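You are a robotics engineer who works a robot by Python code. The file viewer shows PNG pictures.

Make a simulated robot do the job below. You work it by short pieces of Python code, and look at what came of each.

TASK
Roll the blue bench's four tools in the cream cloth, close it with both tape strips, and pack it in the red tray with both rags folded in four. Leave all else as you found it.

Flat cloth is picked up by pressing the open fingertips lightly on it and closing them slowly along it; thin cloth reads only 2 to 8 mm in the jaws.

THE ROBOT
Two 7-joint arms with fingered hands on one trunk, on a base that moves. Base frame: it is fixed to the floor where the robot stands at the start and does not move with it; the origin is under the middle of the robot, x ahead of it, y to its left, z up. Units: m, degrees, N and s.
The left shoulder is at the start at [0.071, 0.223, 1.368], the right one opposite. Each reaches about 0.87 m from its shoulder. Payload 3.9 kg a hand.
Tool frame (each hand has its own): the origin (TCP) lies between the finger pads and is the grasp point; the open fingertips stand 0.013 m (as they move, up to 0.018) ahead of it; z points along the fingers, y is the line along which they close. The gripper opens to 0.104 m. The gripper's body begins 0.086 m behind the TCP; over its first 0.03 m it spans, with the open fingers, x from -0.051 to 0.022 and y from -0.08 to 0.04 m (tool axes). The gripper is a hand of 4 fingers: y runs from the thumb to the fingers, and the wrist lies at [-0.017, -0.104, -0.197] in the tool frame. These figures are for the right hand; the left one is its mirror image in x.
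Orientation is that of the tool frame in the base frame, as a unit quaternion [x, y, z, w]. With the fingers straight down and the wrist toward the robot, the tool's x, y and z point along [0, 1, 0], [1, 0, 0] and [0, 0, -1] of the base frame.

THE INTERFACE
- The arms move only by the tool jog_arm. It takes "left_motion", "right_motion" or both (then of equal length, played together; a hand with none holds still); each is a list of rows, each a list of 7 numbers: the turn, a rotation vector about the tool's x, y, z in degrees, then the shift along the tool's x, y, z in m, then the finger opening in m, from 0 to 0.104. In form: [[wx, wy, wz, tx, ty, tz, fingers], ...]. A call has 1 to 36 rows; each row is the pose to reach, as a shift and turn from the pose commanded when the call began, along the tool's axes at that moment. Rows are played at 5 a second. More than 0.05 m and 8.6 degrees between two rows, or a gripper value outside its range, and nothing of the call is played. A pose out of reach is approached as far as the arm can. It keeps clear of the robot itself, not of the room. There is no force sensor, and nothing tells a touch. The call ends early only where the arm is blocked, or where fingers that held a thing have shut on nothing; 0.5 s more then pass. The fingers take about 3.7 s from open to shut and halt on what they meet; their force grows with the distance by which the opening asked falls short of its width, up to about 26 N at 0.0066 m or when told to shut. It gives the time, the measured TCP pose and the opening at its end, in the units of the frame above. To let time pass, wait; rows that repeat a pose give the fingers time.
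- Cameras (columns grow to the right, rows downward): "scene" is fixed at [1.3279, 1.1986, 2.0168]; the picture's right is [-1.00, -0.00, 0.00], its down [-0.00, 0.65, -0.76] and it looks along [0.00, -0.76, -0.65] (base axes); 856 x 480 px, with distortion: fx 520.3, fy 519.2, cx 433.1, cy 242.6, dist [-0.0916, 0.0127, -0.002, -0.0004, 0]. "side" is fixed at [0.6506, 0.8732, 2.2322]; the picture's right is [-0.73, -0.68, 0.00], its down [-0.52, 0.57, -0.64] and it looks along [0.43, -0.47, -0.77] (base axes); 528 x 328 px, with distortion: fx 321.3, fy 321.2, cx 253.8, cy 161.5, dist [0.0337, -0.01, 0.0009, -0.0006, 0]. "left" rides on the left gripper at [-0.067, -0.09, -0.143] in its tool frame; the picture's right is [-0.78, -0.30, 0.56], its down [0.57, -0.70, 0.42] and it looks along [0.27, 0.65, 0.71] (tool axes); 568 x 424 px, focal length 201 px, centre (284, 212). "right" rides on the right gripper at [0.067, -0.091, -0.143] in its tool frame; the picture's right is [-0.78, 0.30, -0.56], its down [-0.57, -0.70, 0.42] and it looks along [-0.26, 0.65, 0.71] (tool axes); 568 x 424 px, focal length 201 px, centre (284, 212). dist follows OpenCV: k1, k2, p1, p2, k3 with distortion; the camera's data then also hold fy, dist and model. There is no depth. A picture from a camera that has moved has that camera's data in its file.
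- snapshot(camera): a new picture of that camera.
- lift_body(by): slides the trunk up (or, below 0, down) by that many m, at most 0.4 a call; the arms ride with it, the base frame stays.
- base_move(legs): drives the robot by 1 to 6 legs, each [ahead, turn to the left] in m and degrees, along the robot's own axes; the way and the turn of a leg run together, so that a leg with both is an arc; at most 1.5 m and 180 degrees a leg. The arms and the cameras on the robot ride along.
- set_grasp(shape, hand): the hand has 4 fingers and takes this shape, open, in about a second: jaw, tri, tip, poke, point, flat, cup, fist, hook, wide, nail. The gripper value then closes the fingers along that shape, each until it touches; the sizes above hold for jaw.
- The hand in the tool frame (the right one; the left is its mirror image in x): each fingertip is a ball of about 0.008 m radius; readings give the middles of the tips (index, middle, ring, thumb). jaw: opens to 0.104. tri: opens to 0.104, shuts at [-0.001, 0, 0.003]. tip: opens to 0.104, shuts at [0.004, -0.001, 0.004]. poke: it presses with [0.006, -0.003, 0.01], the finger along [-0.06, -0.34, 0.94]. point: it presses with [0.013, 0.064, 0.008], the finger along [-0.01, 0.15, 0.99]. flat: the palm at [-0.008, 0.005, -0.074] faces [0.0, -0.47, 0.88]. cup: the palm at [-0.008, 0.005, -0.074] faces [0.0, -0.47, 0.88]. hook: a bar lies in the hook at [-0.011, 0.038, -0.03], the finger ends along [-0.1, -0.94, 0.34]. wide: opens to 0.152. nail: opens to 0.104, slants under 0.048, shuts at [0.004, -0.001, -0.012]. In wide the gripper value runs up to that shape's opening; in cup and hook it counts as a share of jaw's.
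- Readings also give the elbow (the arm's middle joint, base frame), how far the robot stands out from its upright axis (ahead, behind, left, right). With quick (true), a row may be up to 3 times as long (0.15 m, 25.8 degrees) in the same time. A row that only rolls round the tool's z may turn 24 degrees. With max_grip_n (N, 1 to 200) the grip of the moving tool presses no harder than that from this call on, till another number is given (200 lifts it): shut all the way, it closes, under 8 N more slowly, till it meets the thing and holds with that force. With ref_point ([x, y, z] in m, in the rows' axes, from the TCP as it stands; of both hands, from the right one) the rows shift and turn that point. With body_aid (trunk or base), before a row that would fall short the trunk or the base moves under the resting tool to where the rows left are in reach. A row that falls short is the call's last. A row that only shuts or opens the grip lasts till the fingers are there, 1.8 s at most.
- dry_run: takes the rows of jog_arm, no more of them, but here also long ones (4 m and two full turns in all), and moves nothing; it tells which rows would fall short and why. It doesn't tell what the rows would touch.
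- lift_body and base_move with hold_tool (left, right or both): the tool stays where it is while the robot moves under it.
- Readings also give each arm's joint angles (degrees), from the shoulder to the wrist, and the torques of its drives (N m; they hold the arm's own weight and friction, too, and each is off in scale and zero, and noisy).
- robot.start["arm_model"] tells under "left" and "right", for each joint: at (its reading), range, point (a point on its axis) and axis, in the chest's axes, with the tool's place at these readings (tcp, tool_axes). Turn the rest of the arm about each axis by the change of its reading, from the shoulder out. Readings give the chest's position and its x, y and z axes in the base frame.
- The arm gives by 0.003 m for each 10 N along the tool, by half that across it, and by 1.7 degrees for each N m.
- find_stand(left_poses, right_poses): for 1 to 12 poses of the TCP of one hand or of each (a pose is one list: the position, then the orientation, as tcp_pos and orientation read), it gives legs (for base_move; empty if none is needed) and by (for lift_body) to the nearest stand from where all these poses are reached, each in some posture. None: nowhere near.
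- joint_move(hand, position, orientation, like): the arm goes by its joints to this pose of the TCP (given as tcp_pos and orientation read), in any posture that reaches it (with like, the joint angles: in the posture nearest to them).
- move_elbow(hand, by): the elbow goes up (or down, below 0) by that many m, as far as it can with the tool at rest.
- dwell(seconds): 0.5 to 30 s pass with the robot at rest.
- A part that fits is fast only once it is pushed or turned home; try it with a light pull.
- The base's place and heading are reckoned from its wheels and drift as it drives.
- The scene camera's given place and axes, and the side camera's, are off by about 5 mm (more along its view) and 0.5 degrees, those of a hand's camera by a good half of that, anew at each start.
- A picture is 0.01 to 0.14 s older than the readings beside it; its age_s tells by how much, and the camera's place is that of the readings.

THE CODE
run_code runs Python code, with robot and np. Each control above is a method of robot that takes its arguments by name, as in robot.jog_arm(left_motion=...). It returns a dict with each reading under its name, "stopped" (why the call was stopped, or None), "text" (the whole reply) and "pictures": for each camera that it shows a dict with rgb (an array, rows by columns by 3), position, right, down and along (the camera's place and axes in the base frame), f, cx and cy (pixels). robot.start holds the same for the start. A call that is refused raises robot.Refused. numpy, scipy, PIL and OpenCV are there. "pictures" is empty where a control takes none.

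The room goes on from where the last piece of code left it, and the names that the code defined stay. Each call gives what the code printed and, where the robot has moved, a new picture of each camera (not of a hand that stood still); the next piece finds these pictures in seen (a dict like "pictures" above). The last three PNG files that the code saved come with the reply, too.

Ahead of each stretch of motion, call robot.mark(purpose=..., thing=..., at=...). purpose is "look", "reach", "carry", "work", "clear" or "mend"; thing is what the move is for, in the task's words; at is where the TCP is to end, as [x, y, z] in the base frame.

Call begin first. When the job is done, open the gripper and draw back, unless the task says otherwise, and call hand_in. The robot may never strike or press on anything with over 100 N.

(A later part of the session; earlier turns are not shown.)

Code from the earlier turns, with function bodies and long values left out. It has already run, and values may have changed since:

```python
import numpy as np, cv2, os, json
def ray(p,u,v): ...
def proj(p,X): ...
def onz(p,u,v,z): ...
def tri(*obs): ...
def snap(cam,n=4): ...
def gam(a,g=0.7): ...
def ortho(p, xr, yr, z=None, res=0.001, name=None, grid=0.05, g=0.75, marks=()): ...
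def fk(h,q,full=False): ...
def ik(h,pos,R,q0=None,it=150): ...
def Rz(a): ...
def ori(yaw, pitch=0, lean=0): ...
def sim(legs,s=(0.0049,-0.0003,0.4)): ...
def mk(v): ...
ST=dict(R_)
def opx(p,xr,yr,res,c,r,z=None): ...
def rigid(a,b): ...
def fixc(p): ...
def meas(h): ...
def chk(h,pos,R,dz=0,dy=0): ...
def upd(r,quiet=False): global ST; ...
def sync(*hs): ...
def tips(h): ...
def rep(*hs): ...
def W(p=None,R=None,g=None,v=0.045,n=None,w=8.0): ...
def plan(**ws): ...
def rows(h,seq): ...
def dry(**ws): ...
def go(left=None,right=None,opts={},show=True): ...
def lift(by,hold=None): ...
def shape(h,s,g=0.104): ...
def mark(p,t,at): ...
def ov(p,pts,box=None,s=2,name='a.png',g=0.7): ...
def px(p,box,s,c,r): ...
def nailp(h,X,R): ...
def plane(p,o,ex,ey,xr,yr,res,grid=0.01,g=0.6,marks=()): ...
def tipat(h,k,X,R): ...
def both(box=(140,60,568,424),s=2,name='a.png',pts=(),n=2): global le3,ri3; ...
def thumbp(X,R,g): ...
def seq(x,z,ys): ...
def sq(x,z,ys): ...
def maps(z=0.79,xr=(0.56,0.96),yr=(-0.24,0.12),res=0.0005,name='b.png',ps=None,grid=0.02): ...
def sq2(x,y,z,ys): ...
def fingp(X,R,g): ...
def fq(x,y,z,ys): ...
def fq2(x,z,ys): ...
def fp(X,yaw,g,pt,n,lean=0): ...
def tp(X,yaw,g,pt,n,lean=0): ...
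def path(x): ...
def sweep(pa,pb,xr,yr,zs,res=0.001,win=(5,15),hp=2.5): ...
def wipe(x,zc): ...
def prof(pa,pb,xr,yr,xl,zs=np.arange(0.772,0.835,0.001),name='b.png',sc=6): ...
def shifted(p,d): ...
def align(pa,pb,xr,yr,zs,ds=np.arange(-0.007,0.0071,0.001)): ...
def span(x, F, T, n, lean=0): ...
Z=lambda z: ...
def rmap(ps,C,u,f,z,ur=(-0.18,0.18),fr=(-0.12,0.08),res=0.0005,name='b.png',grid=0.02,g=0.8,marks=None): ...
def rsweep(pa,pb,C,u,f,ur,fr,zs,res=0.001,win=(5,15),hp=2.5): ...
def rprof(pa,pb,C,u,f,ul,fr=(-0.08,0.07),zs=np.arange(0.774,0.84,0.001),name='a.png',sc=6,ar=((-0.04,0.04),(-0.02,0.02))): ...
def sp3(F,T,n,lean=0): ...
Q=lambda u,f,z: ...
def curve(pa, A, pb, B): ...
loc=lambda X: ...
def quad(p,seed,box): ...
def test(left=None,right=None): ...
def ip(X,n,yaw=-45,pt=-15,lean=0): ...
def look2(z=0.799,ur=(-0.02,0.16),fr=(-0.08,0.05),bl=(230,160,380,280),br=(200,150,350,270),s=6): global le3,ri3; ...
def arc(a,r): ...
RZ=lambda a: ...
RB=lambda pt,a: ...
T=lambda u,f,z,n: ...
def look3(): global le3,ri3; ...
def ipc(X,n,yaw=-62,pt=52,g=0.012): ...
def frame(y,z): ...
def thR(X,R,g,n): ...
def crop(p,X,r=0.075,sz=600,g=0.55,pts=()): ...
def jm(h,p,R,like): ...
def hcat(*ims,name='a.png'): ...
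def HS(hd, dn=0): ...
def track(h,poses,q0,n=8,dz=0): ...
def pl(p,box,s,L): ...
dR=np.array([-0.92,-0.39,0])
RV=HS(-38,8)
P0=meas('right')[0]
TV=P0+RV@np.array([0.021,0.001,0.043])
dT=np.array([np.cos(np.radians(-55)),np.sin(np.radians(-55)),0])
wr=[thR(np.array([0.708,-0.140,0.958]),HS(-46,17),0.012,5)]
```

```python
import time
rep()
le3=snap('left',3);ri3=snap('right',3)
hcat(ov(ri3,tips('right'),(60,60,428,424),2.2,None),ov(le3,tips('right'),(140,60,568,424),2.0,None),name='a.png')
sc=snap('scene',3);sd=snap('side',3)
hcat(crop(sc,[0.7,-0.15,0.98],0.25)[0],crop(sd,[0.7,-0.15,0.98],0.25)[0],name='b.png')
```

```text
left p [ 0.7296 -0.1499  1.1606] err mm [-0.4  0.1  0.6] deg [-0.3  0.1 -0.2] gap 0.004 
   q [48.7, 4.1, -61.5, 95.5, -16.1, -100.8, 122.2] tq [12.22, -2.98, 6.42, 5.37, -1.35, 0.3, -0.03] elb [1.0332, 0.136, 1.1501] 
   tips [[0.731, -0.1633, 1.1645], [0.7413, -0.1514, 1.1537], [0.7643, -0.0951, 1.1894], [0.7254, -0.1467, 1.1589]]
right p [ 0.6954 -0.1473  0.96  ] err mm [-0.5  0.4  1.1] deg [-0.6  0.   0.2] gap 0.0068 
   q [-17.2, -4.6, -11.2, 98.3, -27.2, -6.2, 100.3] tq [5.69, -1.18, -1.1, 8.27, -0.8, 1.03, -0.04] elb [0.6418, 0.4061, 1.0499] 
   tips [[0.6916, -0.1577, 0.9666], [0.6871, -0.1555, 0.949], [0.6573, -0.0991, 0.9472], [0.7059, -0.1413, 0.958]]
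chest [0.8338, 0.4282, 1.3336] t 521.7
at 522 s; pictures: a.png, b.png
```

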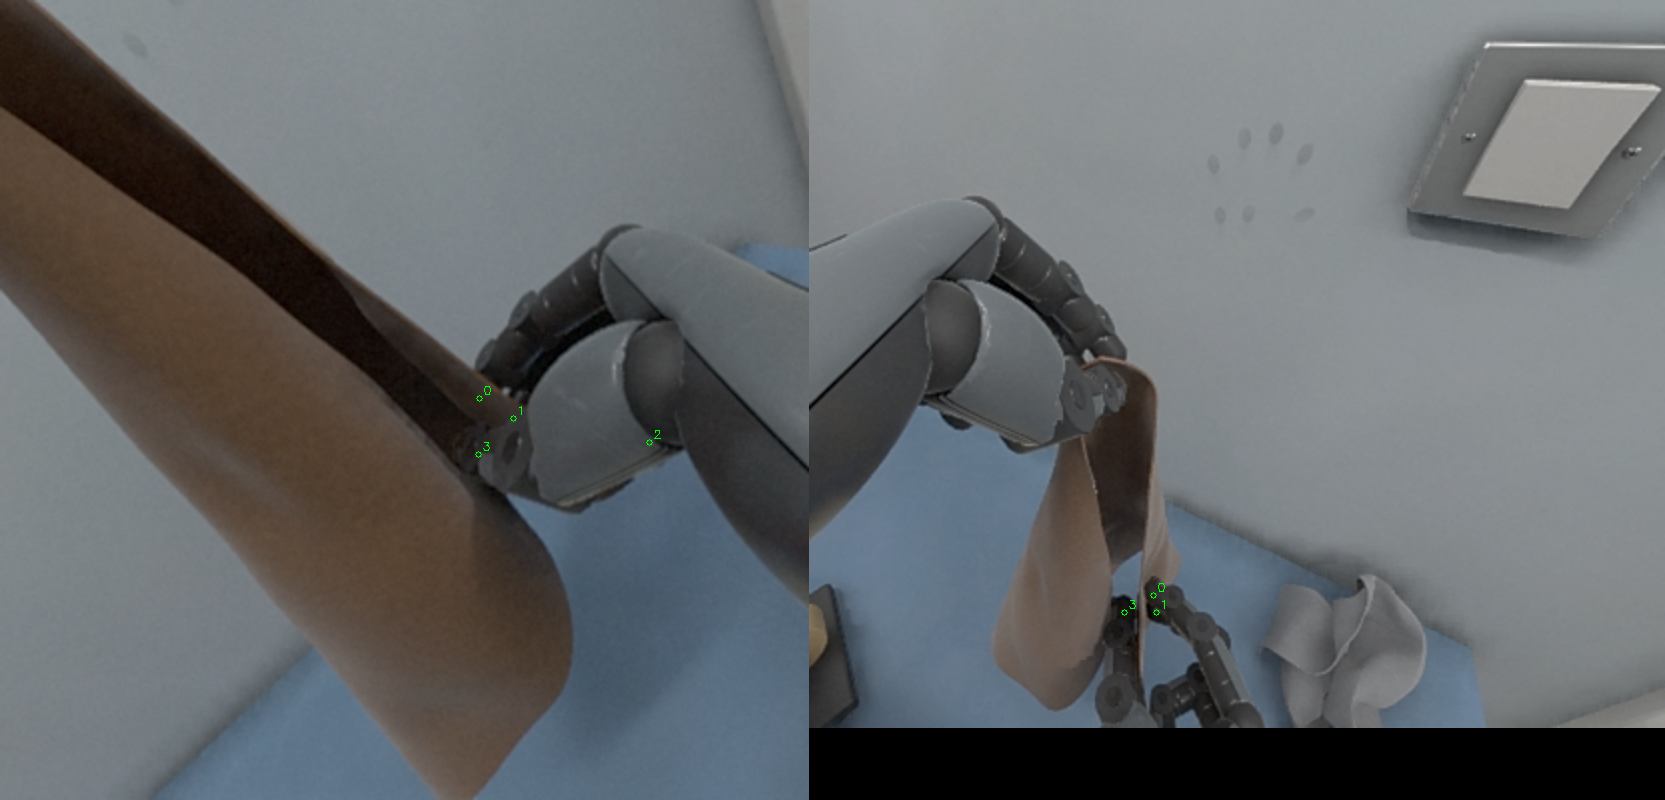

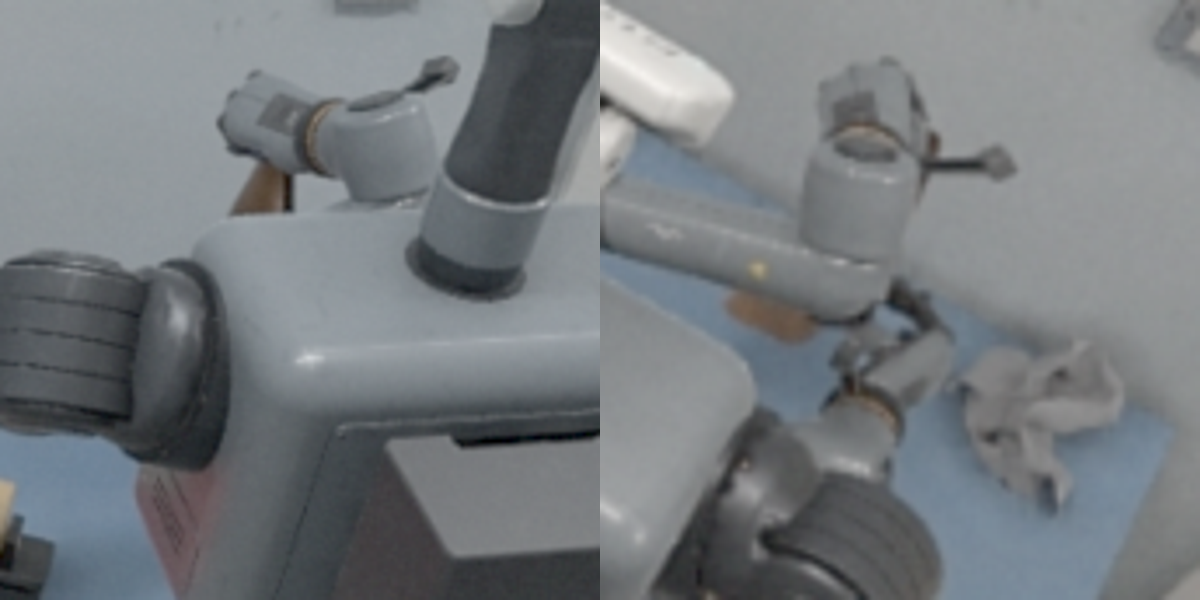

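```python
R=HS(-46,22)
X=np.array([0.7059,-0.1413,0.958])+[-0.008,0.020,-0.010]
w=thR(X,R,0.012,4)
print(w['p'],chk('right',w['p'],R))
mark('reach','brown rag',w['p'])
r=go(right=[w])
le3=snap('left',3);ri3=snap('right',3)
hcat(crop(ri3,meas('right')[0],0.07,700,pts=tips('right'))[0],crop(le3,meas('right')[0],0.09,700,pts=tips('right'))[0],name='a.png')
```

```text
[ 0.6859 -0.129   0.9491] (array([-20.,  -1., -13., 102., -28., -12., 101.]), 0.0, array([0.63, 0.42, 1.05]))
right joints allow a turn about the tool's z of: [110.0, -310.0]
right p [ 0.6857 -0.1286  0.9503] err mm [-0.2  0.4  1.2] deg [-0.3  0.1  0.1] gap 0.0068 
   q [-19.9, 1.0, -14.0, 101.2, -33.8, -11.2, 108.7] tq [4.88, -0.4, -0.09, 8.82, -0.77, 0.98, -0.01] elb [0.6149, 0.421, 1.0519] 
   tips [[0.6822, -0.1394, 0.9564], [0.6767, -0.136, 0.9393], [0.6471, -0.0796, 0.9432], [0.696, -0.1225, 0.9481]]
chest [0.8338, 0.4283, 1.3332] t 523.3
at 524 s; pictures: scene, right, side, a.png
```

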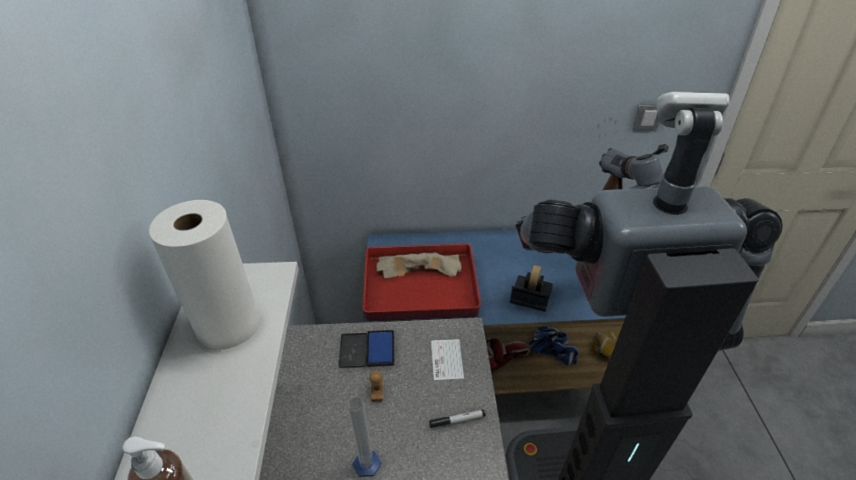

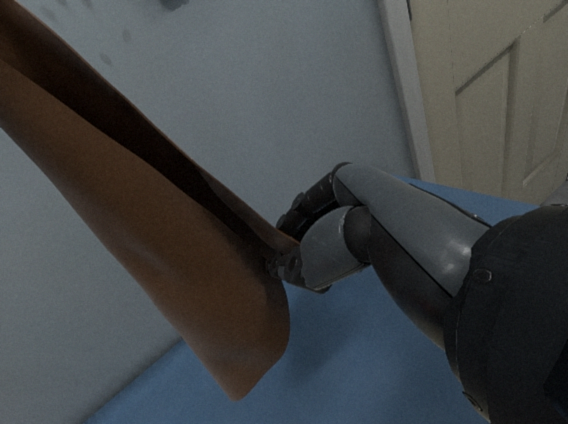

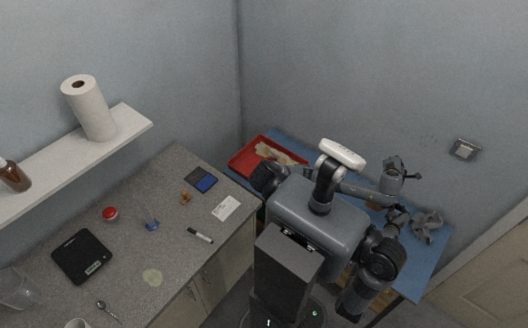

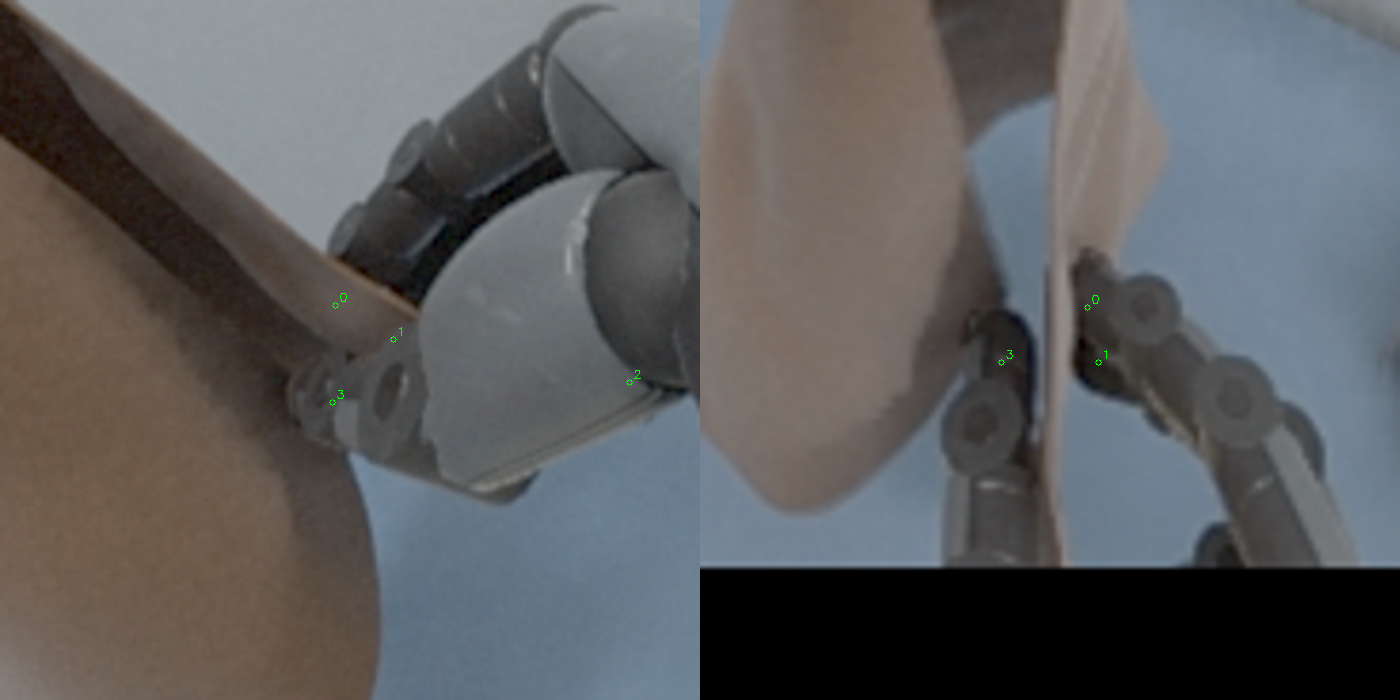

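```python
print(le3['position'],ri3['position'])
a=ov(ri3,tips('right'),(0,0,400,400),2.0,None,g=0.55);b=ov(le3,tips('right'),(200,180,400,424),3.3,None,g=0.55)
hcat(a,b,name='a.png')
sd=snap('side',6)
hcat(crop(sd,[0.69,-0.11,0.95],0.12,pts=tips('right'))[0],name='b.png')
```

```text
[ 0.6674 -0.0397  1.2928] [0.6749 0.0115 1.0656]
at 524 s; pictures: a.png, b.png
```

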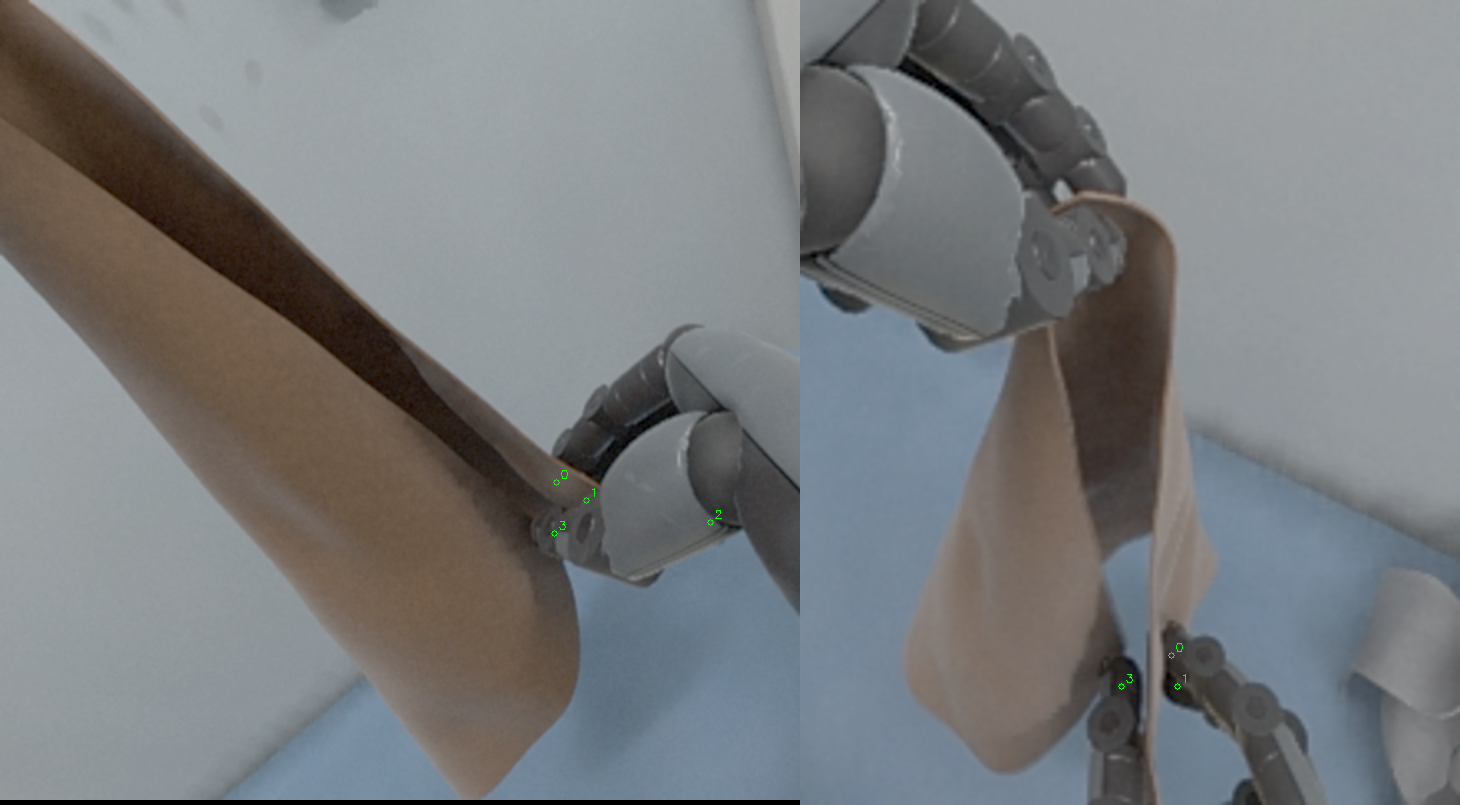

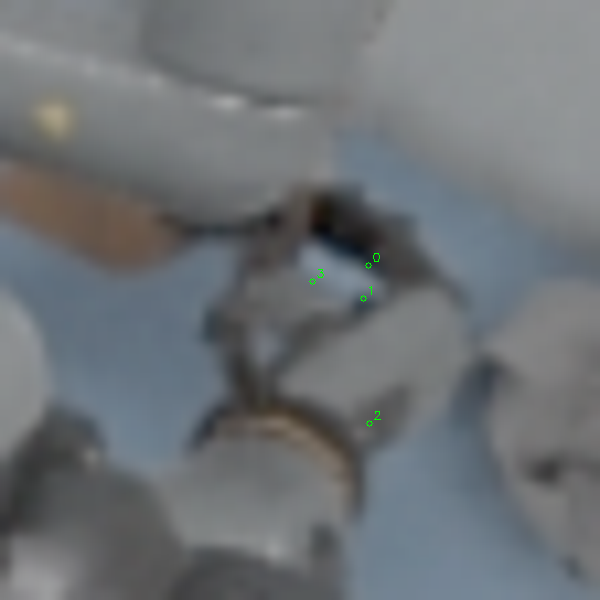

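```python
bl=(200,180,400,424);br=(0,0,400,400)
B=np.array([px(le3,bl,3.3,c-800,r)[1:] for c,r in [(1173,240),(1172,330),(1163,420),(1155,500),(1151,580),(1152,680),(1150,740),(1155,802)]])
A=[px(ri3,br,2,c,r)[1:] for c,r in [(40,0),(200,152),(300,245),(400,336),(480,403),(540,451),(570,469),(598,484)]]
for o in curve(ri3,A,le3,B): print(o)
o,d1=ray(le3,*B[4]);o,d2=ray(le3,*B[-1]);n=np.cross(d1,d2);n/=np.linalg.norm(n);print(n,(np.array(ri3['position'])-o)@n)
for b in B[4:]:
    print([onz(le3,*b,z).round(3).tolist() for z in (1.0,0.97,0.95,0.93)])
for a in A[4:]:
    o,d=ray(ri3,*a);print([(o+d*(y-o[1])/d[1]).round(3).tolist() for y in(-0.13,-0.11,-0.09,-0.07)])
```

```text
(array([ 0.7007, -0.1468,  1.1477]), 0.0001)
(array([ 0.6962, -0.1351,  1.1092]), 0.0)
(array([ 0.6927, -0.1272,  1.081 ]), 0.0001)
(array([ 0.6881, -0.1197,  1.0484]), 0.0001)
(array([ 0.683 , -0.1135,  1.0186]), 0.0)
(array([ 0.6779, -0.1044,  0.9956]), 0.0001)
(array([ 0.6737, -0.0979,  0.9867]), 0.0001)
(array([ 0.6701, -0.0943,  0.9772]), 0.0004)
[ 0.8996  0.4317 -0.0657] 0.043778997011448766
[[0.696, -0.144, 1.0], [0.699, -0.154, 0.97], [0.701, -0.162, 0.95], [0.703, -0.169, 0.93]]
[[0.683, -0.117, 1.0], [0.685, -0.125, 0.97], [0.686, -0.13, 0.95], [0.687, -0.135, 0.93]]
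[[0.678, -0.102, 1.0], [0.679, -0.109, 0.97], [0.679, -0.113, 0.95], [0.68, -0.117, 0.93]]
[[0.67, -0.09, 1.0], [0.671, -0.096, 0.97], [0.671, -0.099, 0.95], [0.671, -0.102, 0.93]]
[[0.684, -0.13, 1.012], [0.683, -0.11, 1.02], [0.681, -0.09, 1.027], [0.68, -0.07, 1.035]]
[[0.678, -0.13, 0.98], [0.678, -0.11, 0.992], [0.677, -0.09, 1.004], [0.677, -0.07, 1.016]]
[[0.674, -0.13, 0.964], [0.674, -0.11, 0.978], [0.674, -0.09, 0.992], [0.674, -0.07, 1.007]]
[[0.668, -0.13, 0.947], [0.669, -0.11, 0.964], [0.67, -0.09, 0.981], [0.671, -0.07, 0.997]]
at 524 s; pictures: none, as the robot has not moved
```

```python
R=HS(-46,25)
X=tips('right')[3]+[-0.011,0.025,0.016]
w=thR(X,R,0.012,4)
mark('reach','brown rag',w['p'])
r=go(right=[w])
le3=snap('left',3);ri3=snap('right',3)
a=ov(ri3,tips('right'),(150,130,400,380),3.2,None,g=0.55);b=ov(le3,tips('right'),(200,180,400,424),3.3,None,g=0.55)
hcat(a,b,name='a.png')
```

```text
right joints allow a turn about the tool's z of: [100.0, -320.0]
right p [ 0.6722 -0.1044  0.9666] err mm [-0.9  0.8  1.3] deg [-0.4  0.1  0. ] gap 0.0104 
   q [-24.2, 6.7, -16.7, 109.3, -31.5, -16.9, 108.6] tq [3.88, 0.35, 0.23, 8.99, -0.86, 0.8, -0.04] elb [0.5889, 0.4442, 1.059] 
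   tips [[0.6679, -0.1192, 0.9719], [0.6612, -0.1135, 0.9552], [0.6348, -0.0546, 0.9619], [0.6853, -0.096, 0.9657]]
chest [0.8337, 0.4284, 1.3332] t 525.2
at 526 s; pictures: scene, right, side, a.png
```

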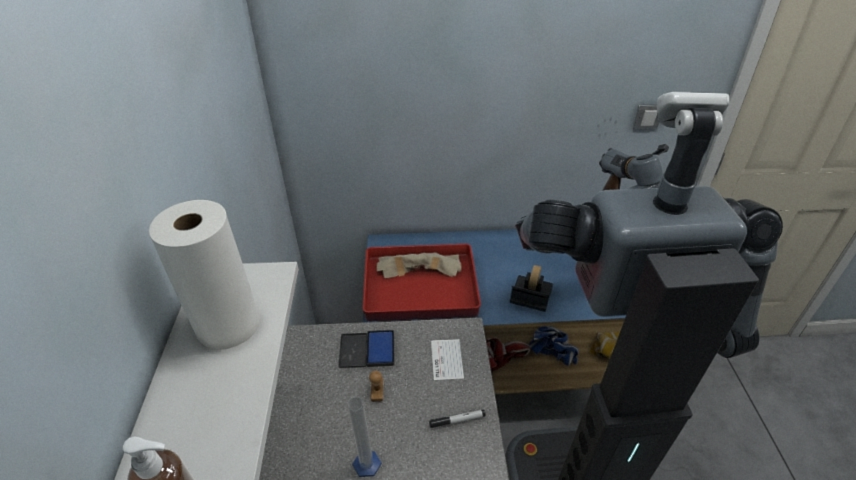

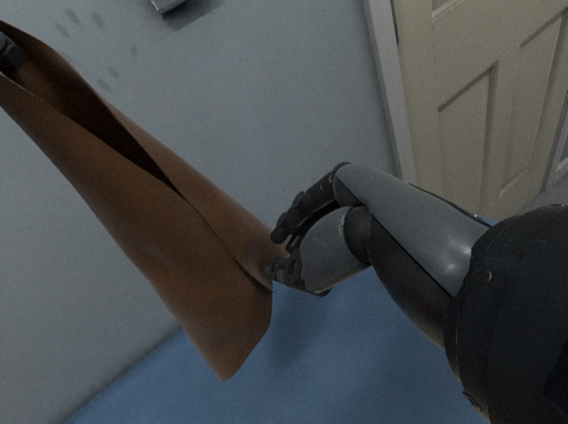

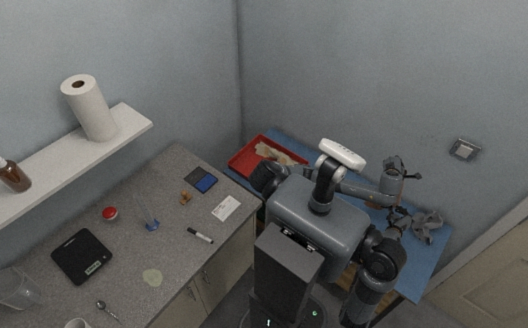

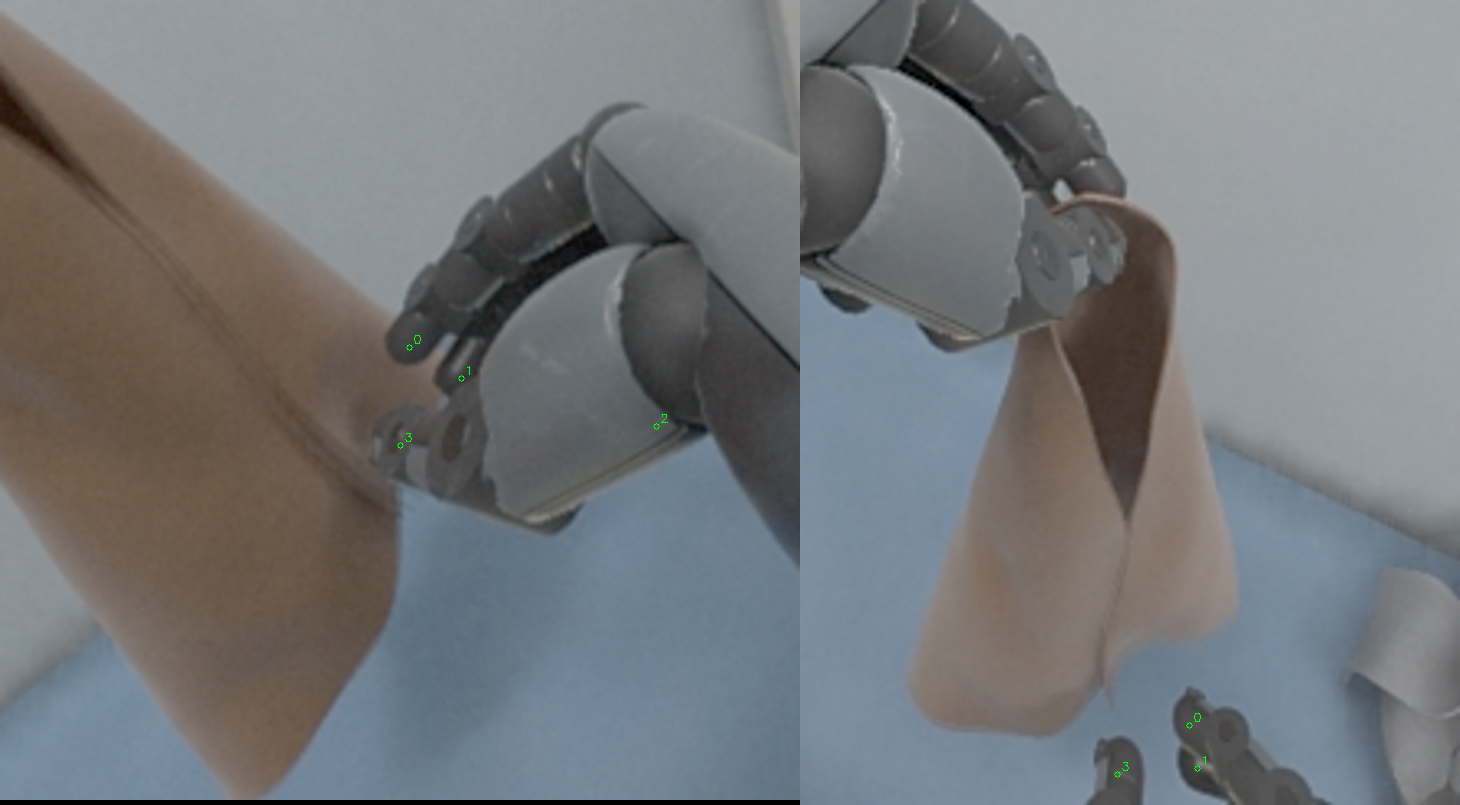

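```python
le3=snap('left',6);ri3=snap('right',6)
br=(220,230,320,330);bl=(250,330,350,424)
a=ov(ri3,tips('right'),br,8,None,g=0.55);b=ov(le3,tips('right'),bl,8,None,g=0.55)
hcat(a,b,name='a.png')
print(tri(px(le3,(200,180,400,424),3.3,313,705),px(ri3,(150,130,400,380),3.2,402,515)))
```

```text
(array([ 0.7016, -0.1224,  0.9155]), [0.0026, 0.0026])
at 528 s; pictures: a.png
```

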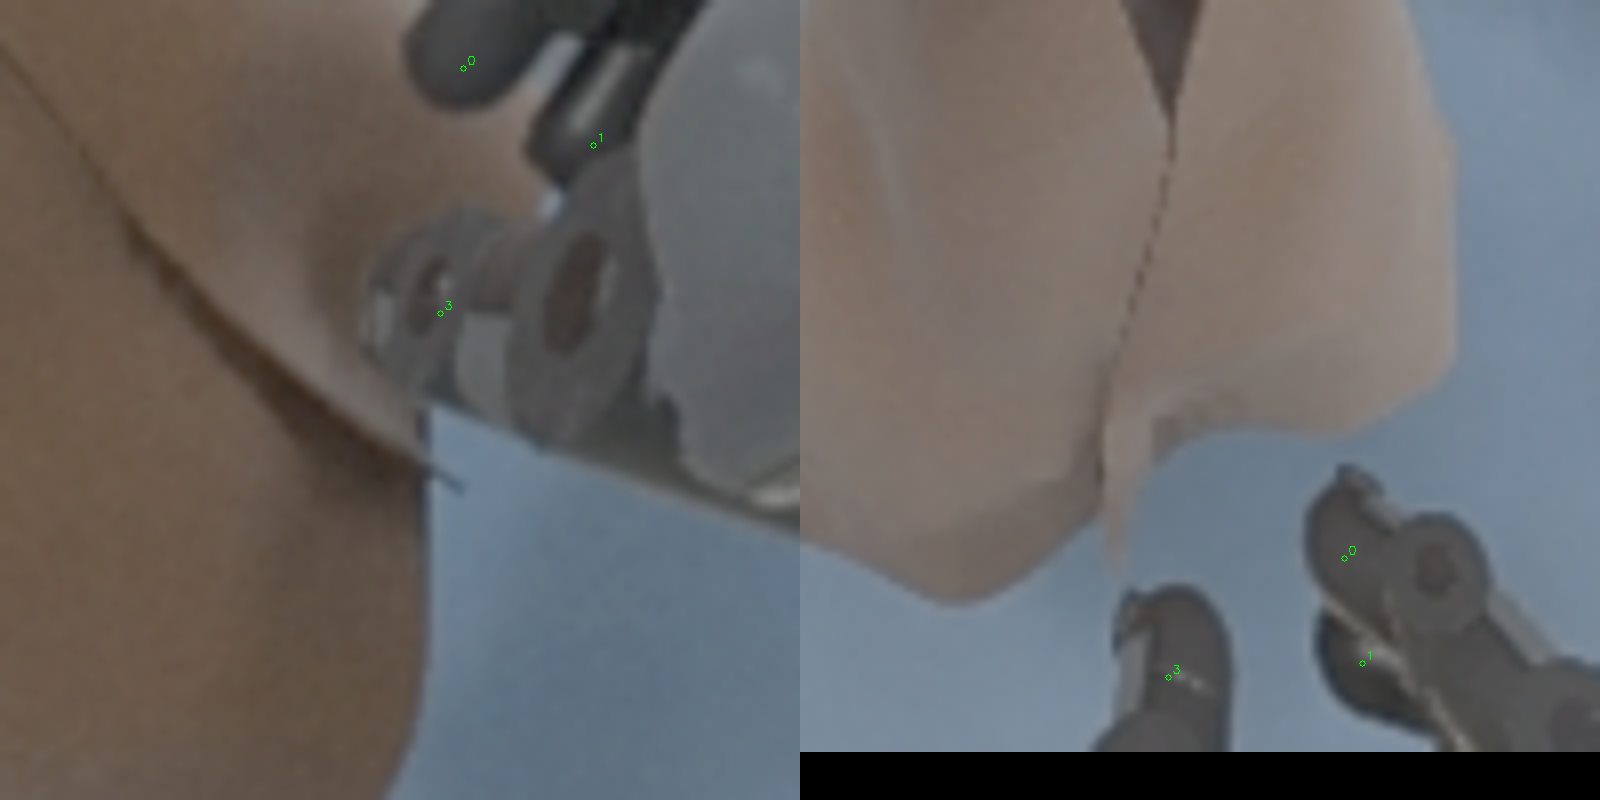

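```python
c4=tri(px(le3,bl,8,320,575),px(ri3,br,8,467,493));print(c4)
B=np.array([px(le3,bl,8,c-800,r)[1:] for c,r in [(1172,120),(1165,190),(1140,270),(1112,360),(1102,440),(1104,500),(1112,560),(1120,577)]])
A=[px(ri3,br,8,c,r)[1:] for c,r in [(0,45),(130,215),(200,290),(260,352),(320,405),(380,445),(430,472),(467,493)]]
for o in curve(ri3,A,le3,B): print(o)
# lower edge of the fin
for c,r in [(1135,510),(1150,465),(1190,435),(1250,428),(1330,435)]:
    print([onz(*px(le3,bl,8,c-800,r),z).round(3).tolist() for z in (0.93,0.91,0.89)])
print('other layer lower boundary')
B=np.array([px(le3,bl,8,c-800,r)[1:] for c,r in [(1102,510),(1060,550),(1000,595),(950,605),(900,585),(800,540)]])
A=[px(ri3,br,8,c,r)[1:] for c,r in [(428,500),(428,600),(420,700),(385,795)]]
for o in curve(ri3,A,le3,B): print(o)
```

```text
(array([ 0.7   , -0.1099,  0.9259]), [0.0002, 0.0002])
(array([ 0.6991, -0.1006,  1.0198]), 0.0)
(array([ 0.7189, -0.1643,  0.9534]), 0.0)
(array([ 0.7206, -0.1679,  0.9322]), 0.0)
(array([ 0.7214, -0.1692,  0.9141]), 0.0)
(array([ 0.7058, -0.114 ,  0.9491]), 0.0)
(array([ 0.7036, -0.1114,  0.9403]), 0.0)
(array([ 0.701 , -0.109 ,  0.9339]), 0.0)
(array([ 0.7   , -0.1097,  0.9261]), 0.0002)
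[[0.702, -0.118, 0.93], [0.703, -0.122, 0.91], [0.705, -0.126, 0.89]]
[[0.702, -0.124, 0.93], [0.704, -0.129, 0.91], [0.706, -0.134, 0.89]]
[[0.698, -0.131, 0.93], [0.699, -0.136, 0.91], [0.701, -0.141, 0.89]]
[[0.689, -0.138, 0.93], [0.69, -0.143, 0.91], [0.691, -0.148, 0.89]]
[[0.676, -0.144, 0.93], [0.677, -0.149, 0.91], [0.677, -0.155, 0.89]]
other layer lower boundary
(array([ 0.7065, -0.1167,  0.9216]), 0.0009)
(array([ 0.7123, -0.1085,  0.9166]), 0.0001)
(array([ 0.7186, -0.099 ,  0.9149]), 0.0001)
(array([ 0.7279, -0.0938,  0.9121]), 0.0)
at 528 s; pictures: none, as the robot has not moved
```

```python
br=(0,0,300,300);bl=(250,220,350,424)
a=ov(ri3,tips('right'),br,3,None,g=0.45);b=ov(le3,tips('right'),bl,4.4,None,g=0.55)
hcat(a,b,name='a.png')
```

```text
at 528 s; pictures: a.png
```

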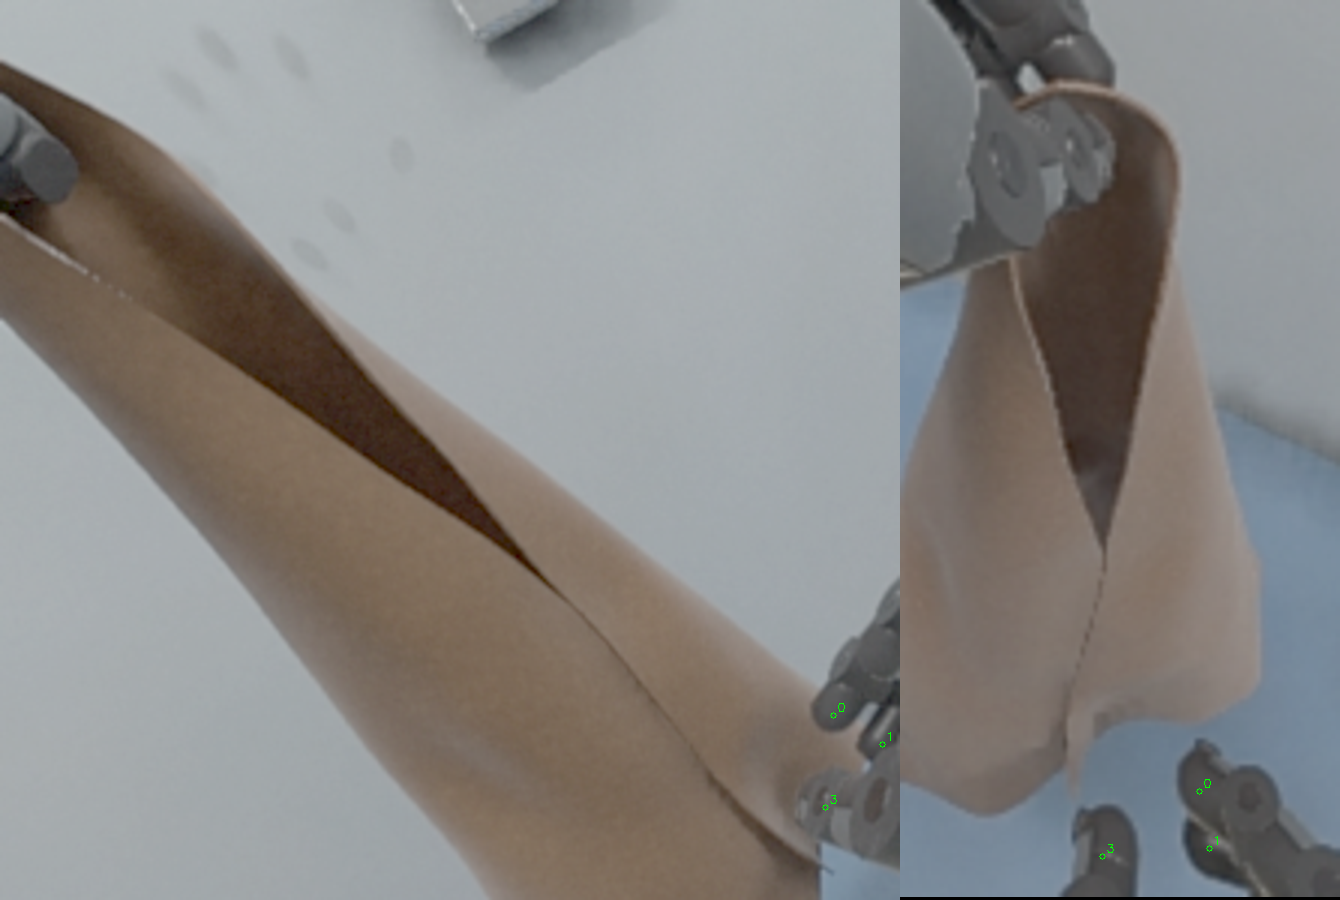

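```python
def LP(L): return np.array([px(le3,bl,4.4,c-900,r)[1:] for c,r in L])
def RP(L): return [px(ri3,br,3,c,r)[1:] for c,r in L]
print('e2')
for o in curve(ri3,RP([(150,145),(215,200),(290,282),(360,365),(440,452),(500,530),(555,590),(620,655),(710,772),(770,832),(833,872)]),le3,LP([(1120,92),(1165,125),(1179,175),(1172,250),(1152,330),(1137,420),(1120,490),(1104,555),(1095,610),(1072,690),(1066,750),(1076,798)])): print(o)
print('e1')
for o in curve(ri3,RP([(0,215),(120,295),(220,358),(330,432),(430,500),(500,545)]),le3,LP([(1012,265),(1025,320),(1050,385),(1066,455),(1085,510),(1104,555)])): print(o)
print(tri(px(ri3,br,3,555,590),px(le3,bl,4.4,204,555)))
```

```text
e2
(array([ 0.7063, -0.1591,  1.1566]), 0.0)
(array([ 0.6987, -0.13  ,  1.1367]), 0.0)
(array([ 0.6986, -0.1278,  1.1223]), 0.0)
(array([ 0.7024, -0.1393,  1.1081]), 0.0)
(array([ 0.6959, -0.1064,  1.087 ]), 0.0)
(array([ 0.7125, -0.1691,  1.0628]), 0.0)
(array([ 0.7138, -0.1705,  1.0395]), 0.0)
(array([ 0.6961, -0.0953,  1.038 ]), 0.0001)
(array([ 0.7441, -0.2575,  0.8887]), 0.0)
(array([ 0.7056, -0.1133,  0.9555]), 0.0)
(array([ 0.7   , -0.1101,  0.9271]), 0.0003)
e1
(array([ 0.7235, -0.1251,  1.1457]), 0.0)
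(array([ 0.7202, -0.1251,  1.1314]), 0.0001)
(array([ 0.7169, -0.1256,  1.1181]), 0.0001)
(array([ 0.7123, -0.1236,  1.1   ]), 0.0)
(array([ 0.7086, -0.1248,  1.0808]), 0.0001)
(array([ 0.7049, -0.1255,  1.0654]), 0.0)
(array([ 0.7042, -0.1293,  1.0491]), [0.0002, 0.0002])
at 528 s; pictures: none, as the robot has not moved
```

```python
Rt=HS(-46,8)
ws=[thR([0.696,-0.096,1.04],HS(-46,16),0.022,3),thR([0.703,-0.104,1.113],Rt,0.03,3),thR([0.7105,-0.130,1.115],Rt,0.03,3),thR([0.714,-0.146,1.112],Rt,0.03,3)]
print(track('right',[meas('right')]+[(w['p'],w['R']) for w in ws],ST['right_joint angles']))
if test(right=ws):
    mark('mend','brown rag',ws[-1]['p'])
    r=go(right=ws)
    le3=snap('left',3);ri3=snap('right',3)
    a=ov(ri3,tips('right'),(150,130,400,380),3.2,None,g=0.55);b=ov(le3,tips('right'),(200,180,400,424),3.3,None,g=0.55)
    hcat(a,b,name='a.png')
```

```text
[([-24.0, 7.0, -17.0, 109.0, -31.0, -17.0, 109.0], np.float64(0.0), 17, [0.59, 0.44, 1.06]), ([-25.0, 8.0, -18.0, 118.0, -29.0, -18.0, 111.0], np.float64(0.0), 17, [0.58, 0.45, 1.06]), ([-22.0, 8.0, -18.0, 124.0, -26.0, -20.0, 113.0], np.float64(0.0), 18, [0.58, 0.43, 1.06]), ([-16.0, 7.0, -17.0, 120.0, -26.0, -22.0, 113.0], np.float64(0.0), 21, [0.59, 0.4, 1.05]), ([-13.0, 6.0, -16.0, 117.0, -26.0, -22.0, 113.0], np.float64(0.0), 22, [0.59, 0.39, 1.05])]
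ok
right joints allow a turn about the tool's z of: [20.0, -330.0]
right p [ 0.6952 -0.1592  1.1135] err mm [-0.2  0.6  1.1] deg [-0.1 -0.   0. ] gap 0.0288 
   q [-13.5, 6.6, -16.5, 117.3, -26.1, -21.8, 113.7] tq [6.53, -0.66, 0.29, 8.78, -1.02, 0.88, -0.09] elb [0.5881, 0.389, 1.0469] 
   tips [[0.683, -0.1783, 1.1224], [0.6819, -0.1759, 1.1014], [0.6606, -0.1122, 1.0911], [0.7154, -0.1452, 1.113]]
chest [0.8338, 0.428, 1.3337] t 530.5
at 531 s; pictures: scene, right, side, a.png
```

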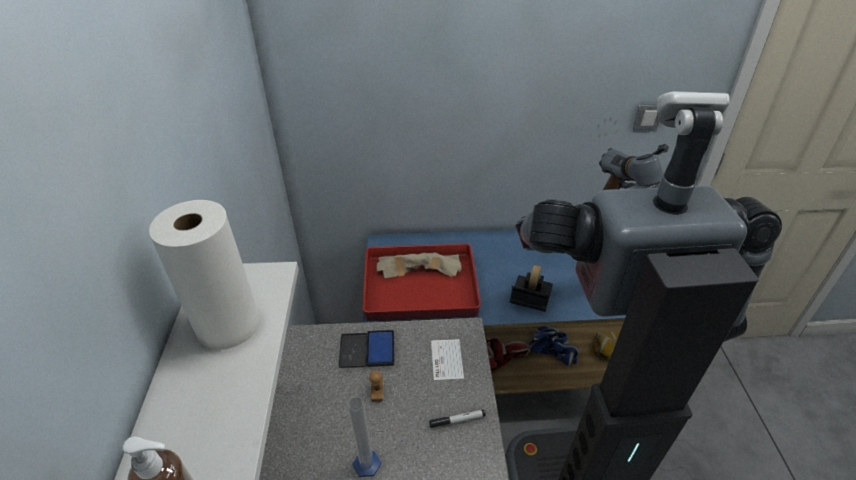

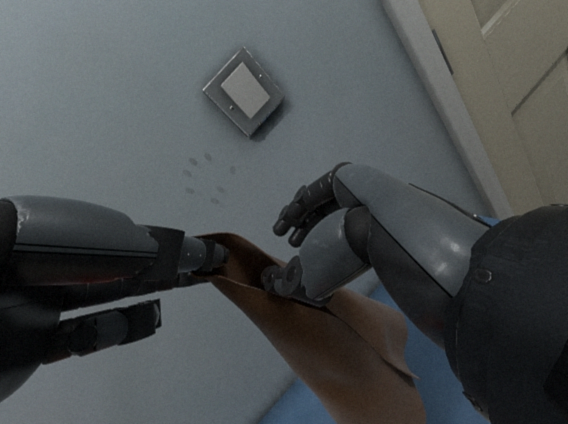

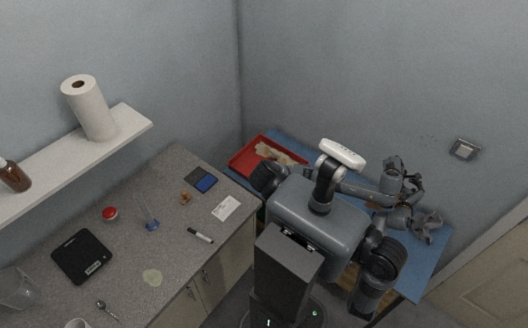

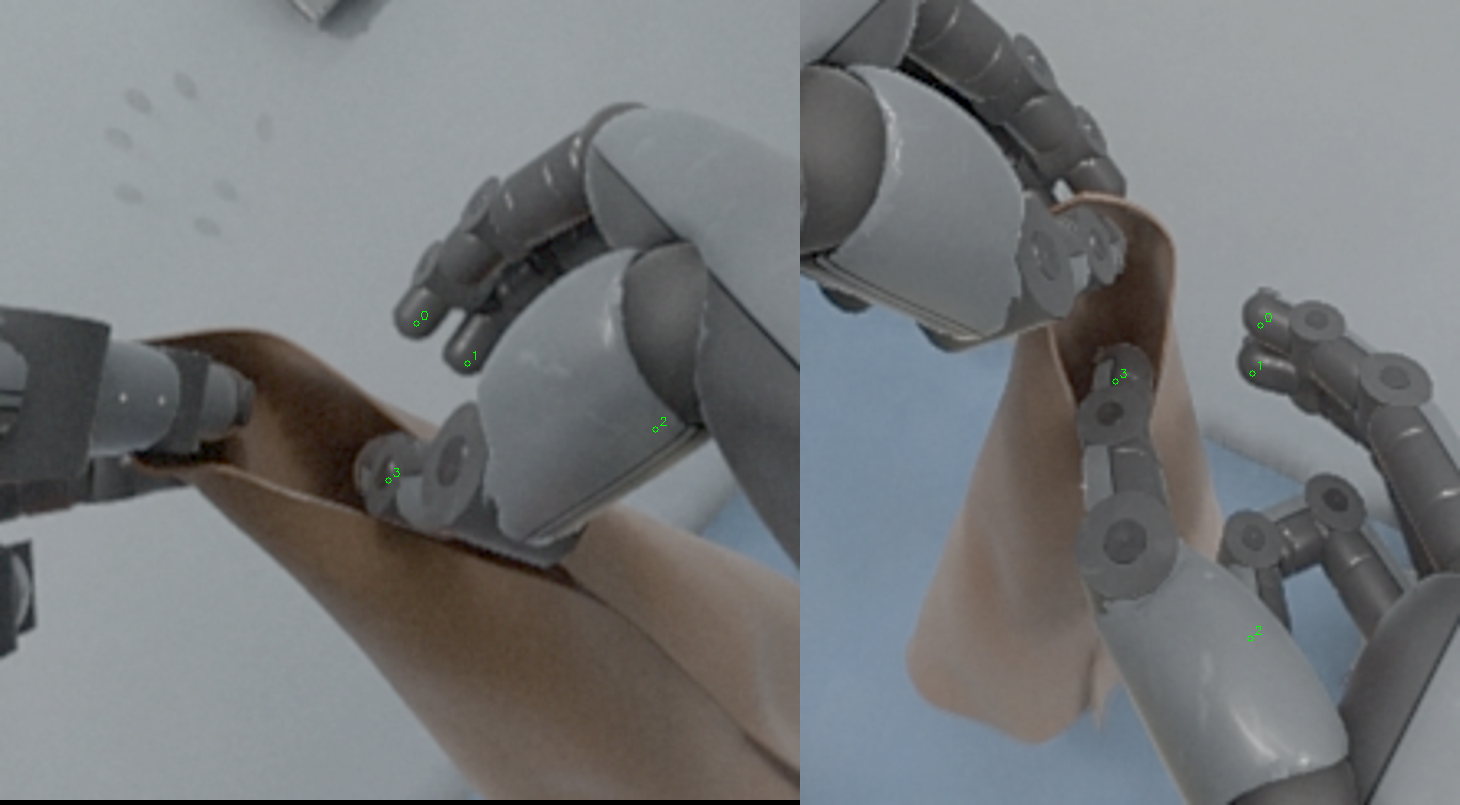

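```python
ws=[thR([0.7125,-0.150,1.106],HS(-46,9),0.014,4),thR([0.711,-0.148,1.04],HS(-46,14),0.012,6),thR([0.708,-0.140,0.985],HS(-46,19),0.012,5),thR([0.705,-0.133,0.948],HS(-46,22),0.012,4)]
print(track('right',[meas('right')]+[(w['p'],w['R']) for w in ws],ST['right_joint angles']))
if test(right=ws):
    mark('reach','brown rag',ws[-1]['p'])
    r=go(right=ws)
    le3=snap('left',3);ri3=snap('right',3)
    a=ov(ri3,tips('right'),(150,130,400,380),3.2,None,g=0.55);b=ov(le3,tips('right'),(200,180,400,424),3.3,None,g=0.55)
    hcat(a,b,name='a.png')
```

```text
[([-13.0, 7.0, -17.0, 117.0, -26.0, -22.0, 114.0], np.float64(0.0), 22, [0.59, 0.39, 1.05]), ([-14.0, 6.0, -17.0, 117.0, -27.0, -22.0, 113.0], np.float64(0.0), 22, [0.59, 0.39, 1.05]), ([-15.0, 4.0, -16.0, 109.0, -30.0, -17.0, 112.0], np.float64(0.0), 17, [0.6, 0.4, 1.05]), ([-17.0, 2.0, -15.0, 103.0, -33.0, -14.0, 110.0], np.float64(0.0), 14, [0.61, 0.41, 1.05]), ([-18.0, -0.0, -14.0, 99.0, -35.0, -12.0, 109.0], np.float64(0.0), 12, [0.62, 0.41, 1.05])]
ok
right joints allow a turn about the tool's z of: [140.0, -10.0]
right p [ 0.6923 -0.1408  0.9496] err mm [-0.7 -0.1  0.5] deg [-0.1 -0.1 -0.1] gap 0.0108 
   q [-16.9, 4.9, -15.3, 97.4, -46.7, -11.6, 126.2] tq [6.13, -0.92, -0.12, 8.86, -0.68, 0.58, -0.09] elb [0.5959, 0.4071, 1.0489] 
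   tips [[0.6877, -0.1545, 0.9558], [0.6828, -0.1484, 0.9384], [0.6539, -0.0906, 0.9428], [0.7023, -0.1342, 0.9487]]
chest [0.8339, 0.4282, 1.3332] t 535.6
at 536 s; pictures: scene, right, side, a.png
```

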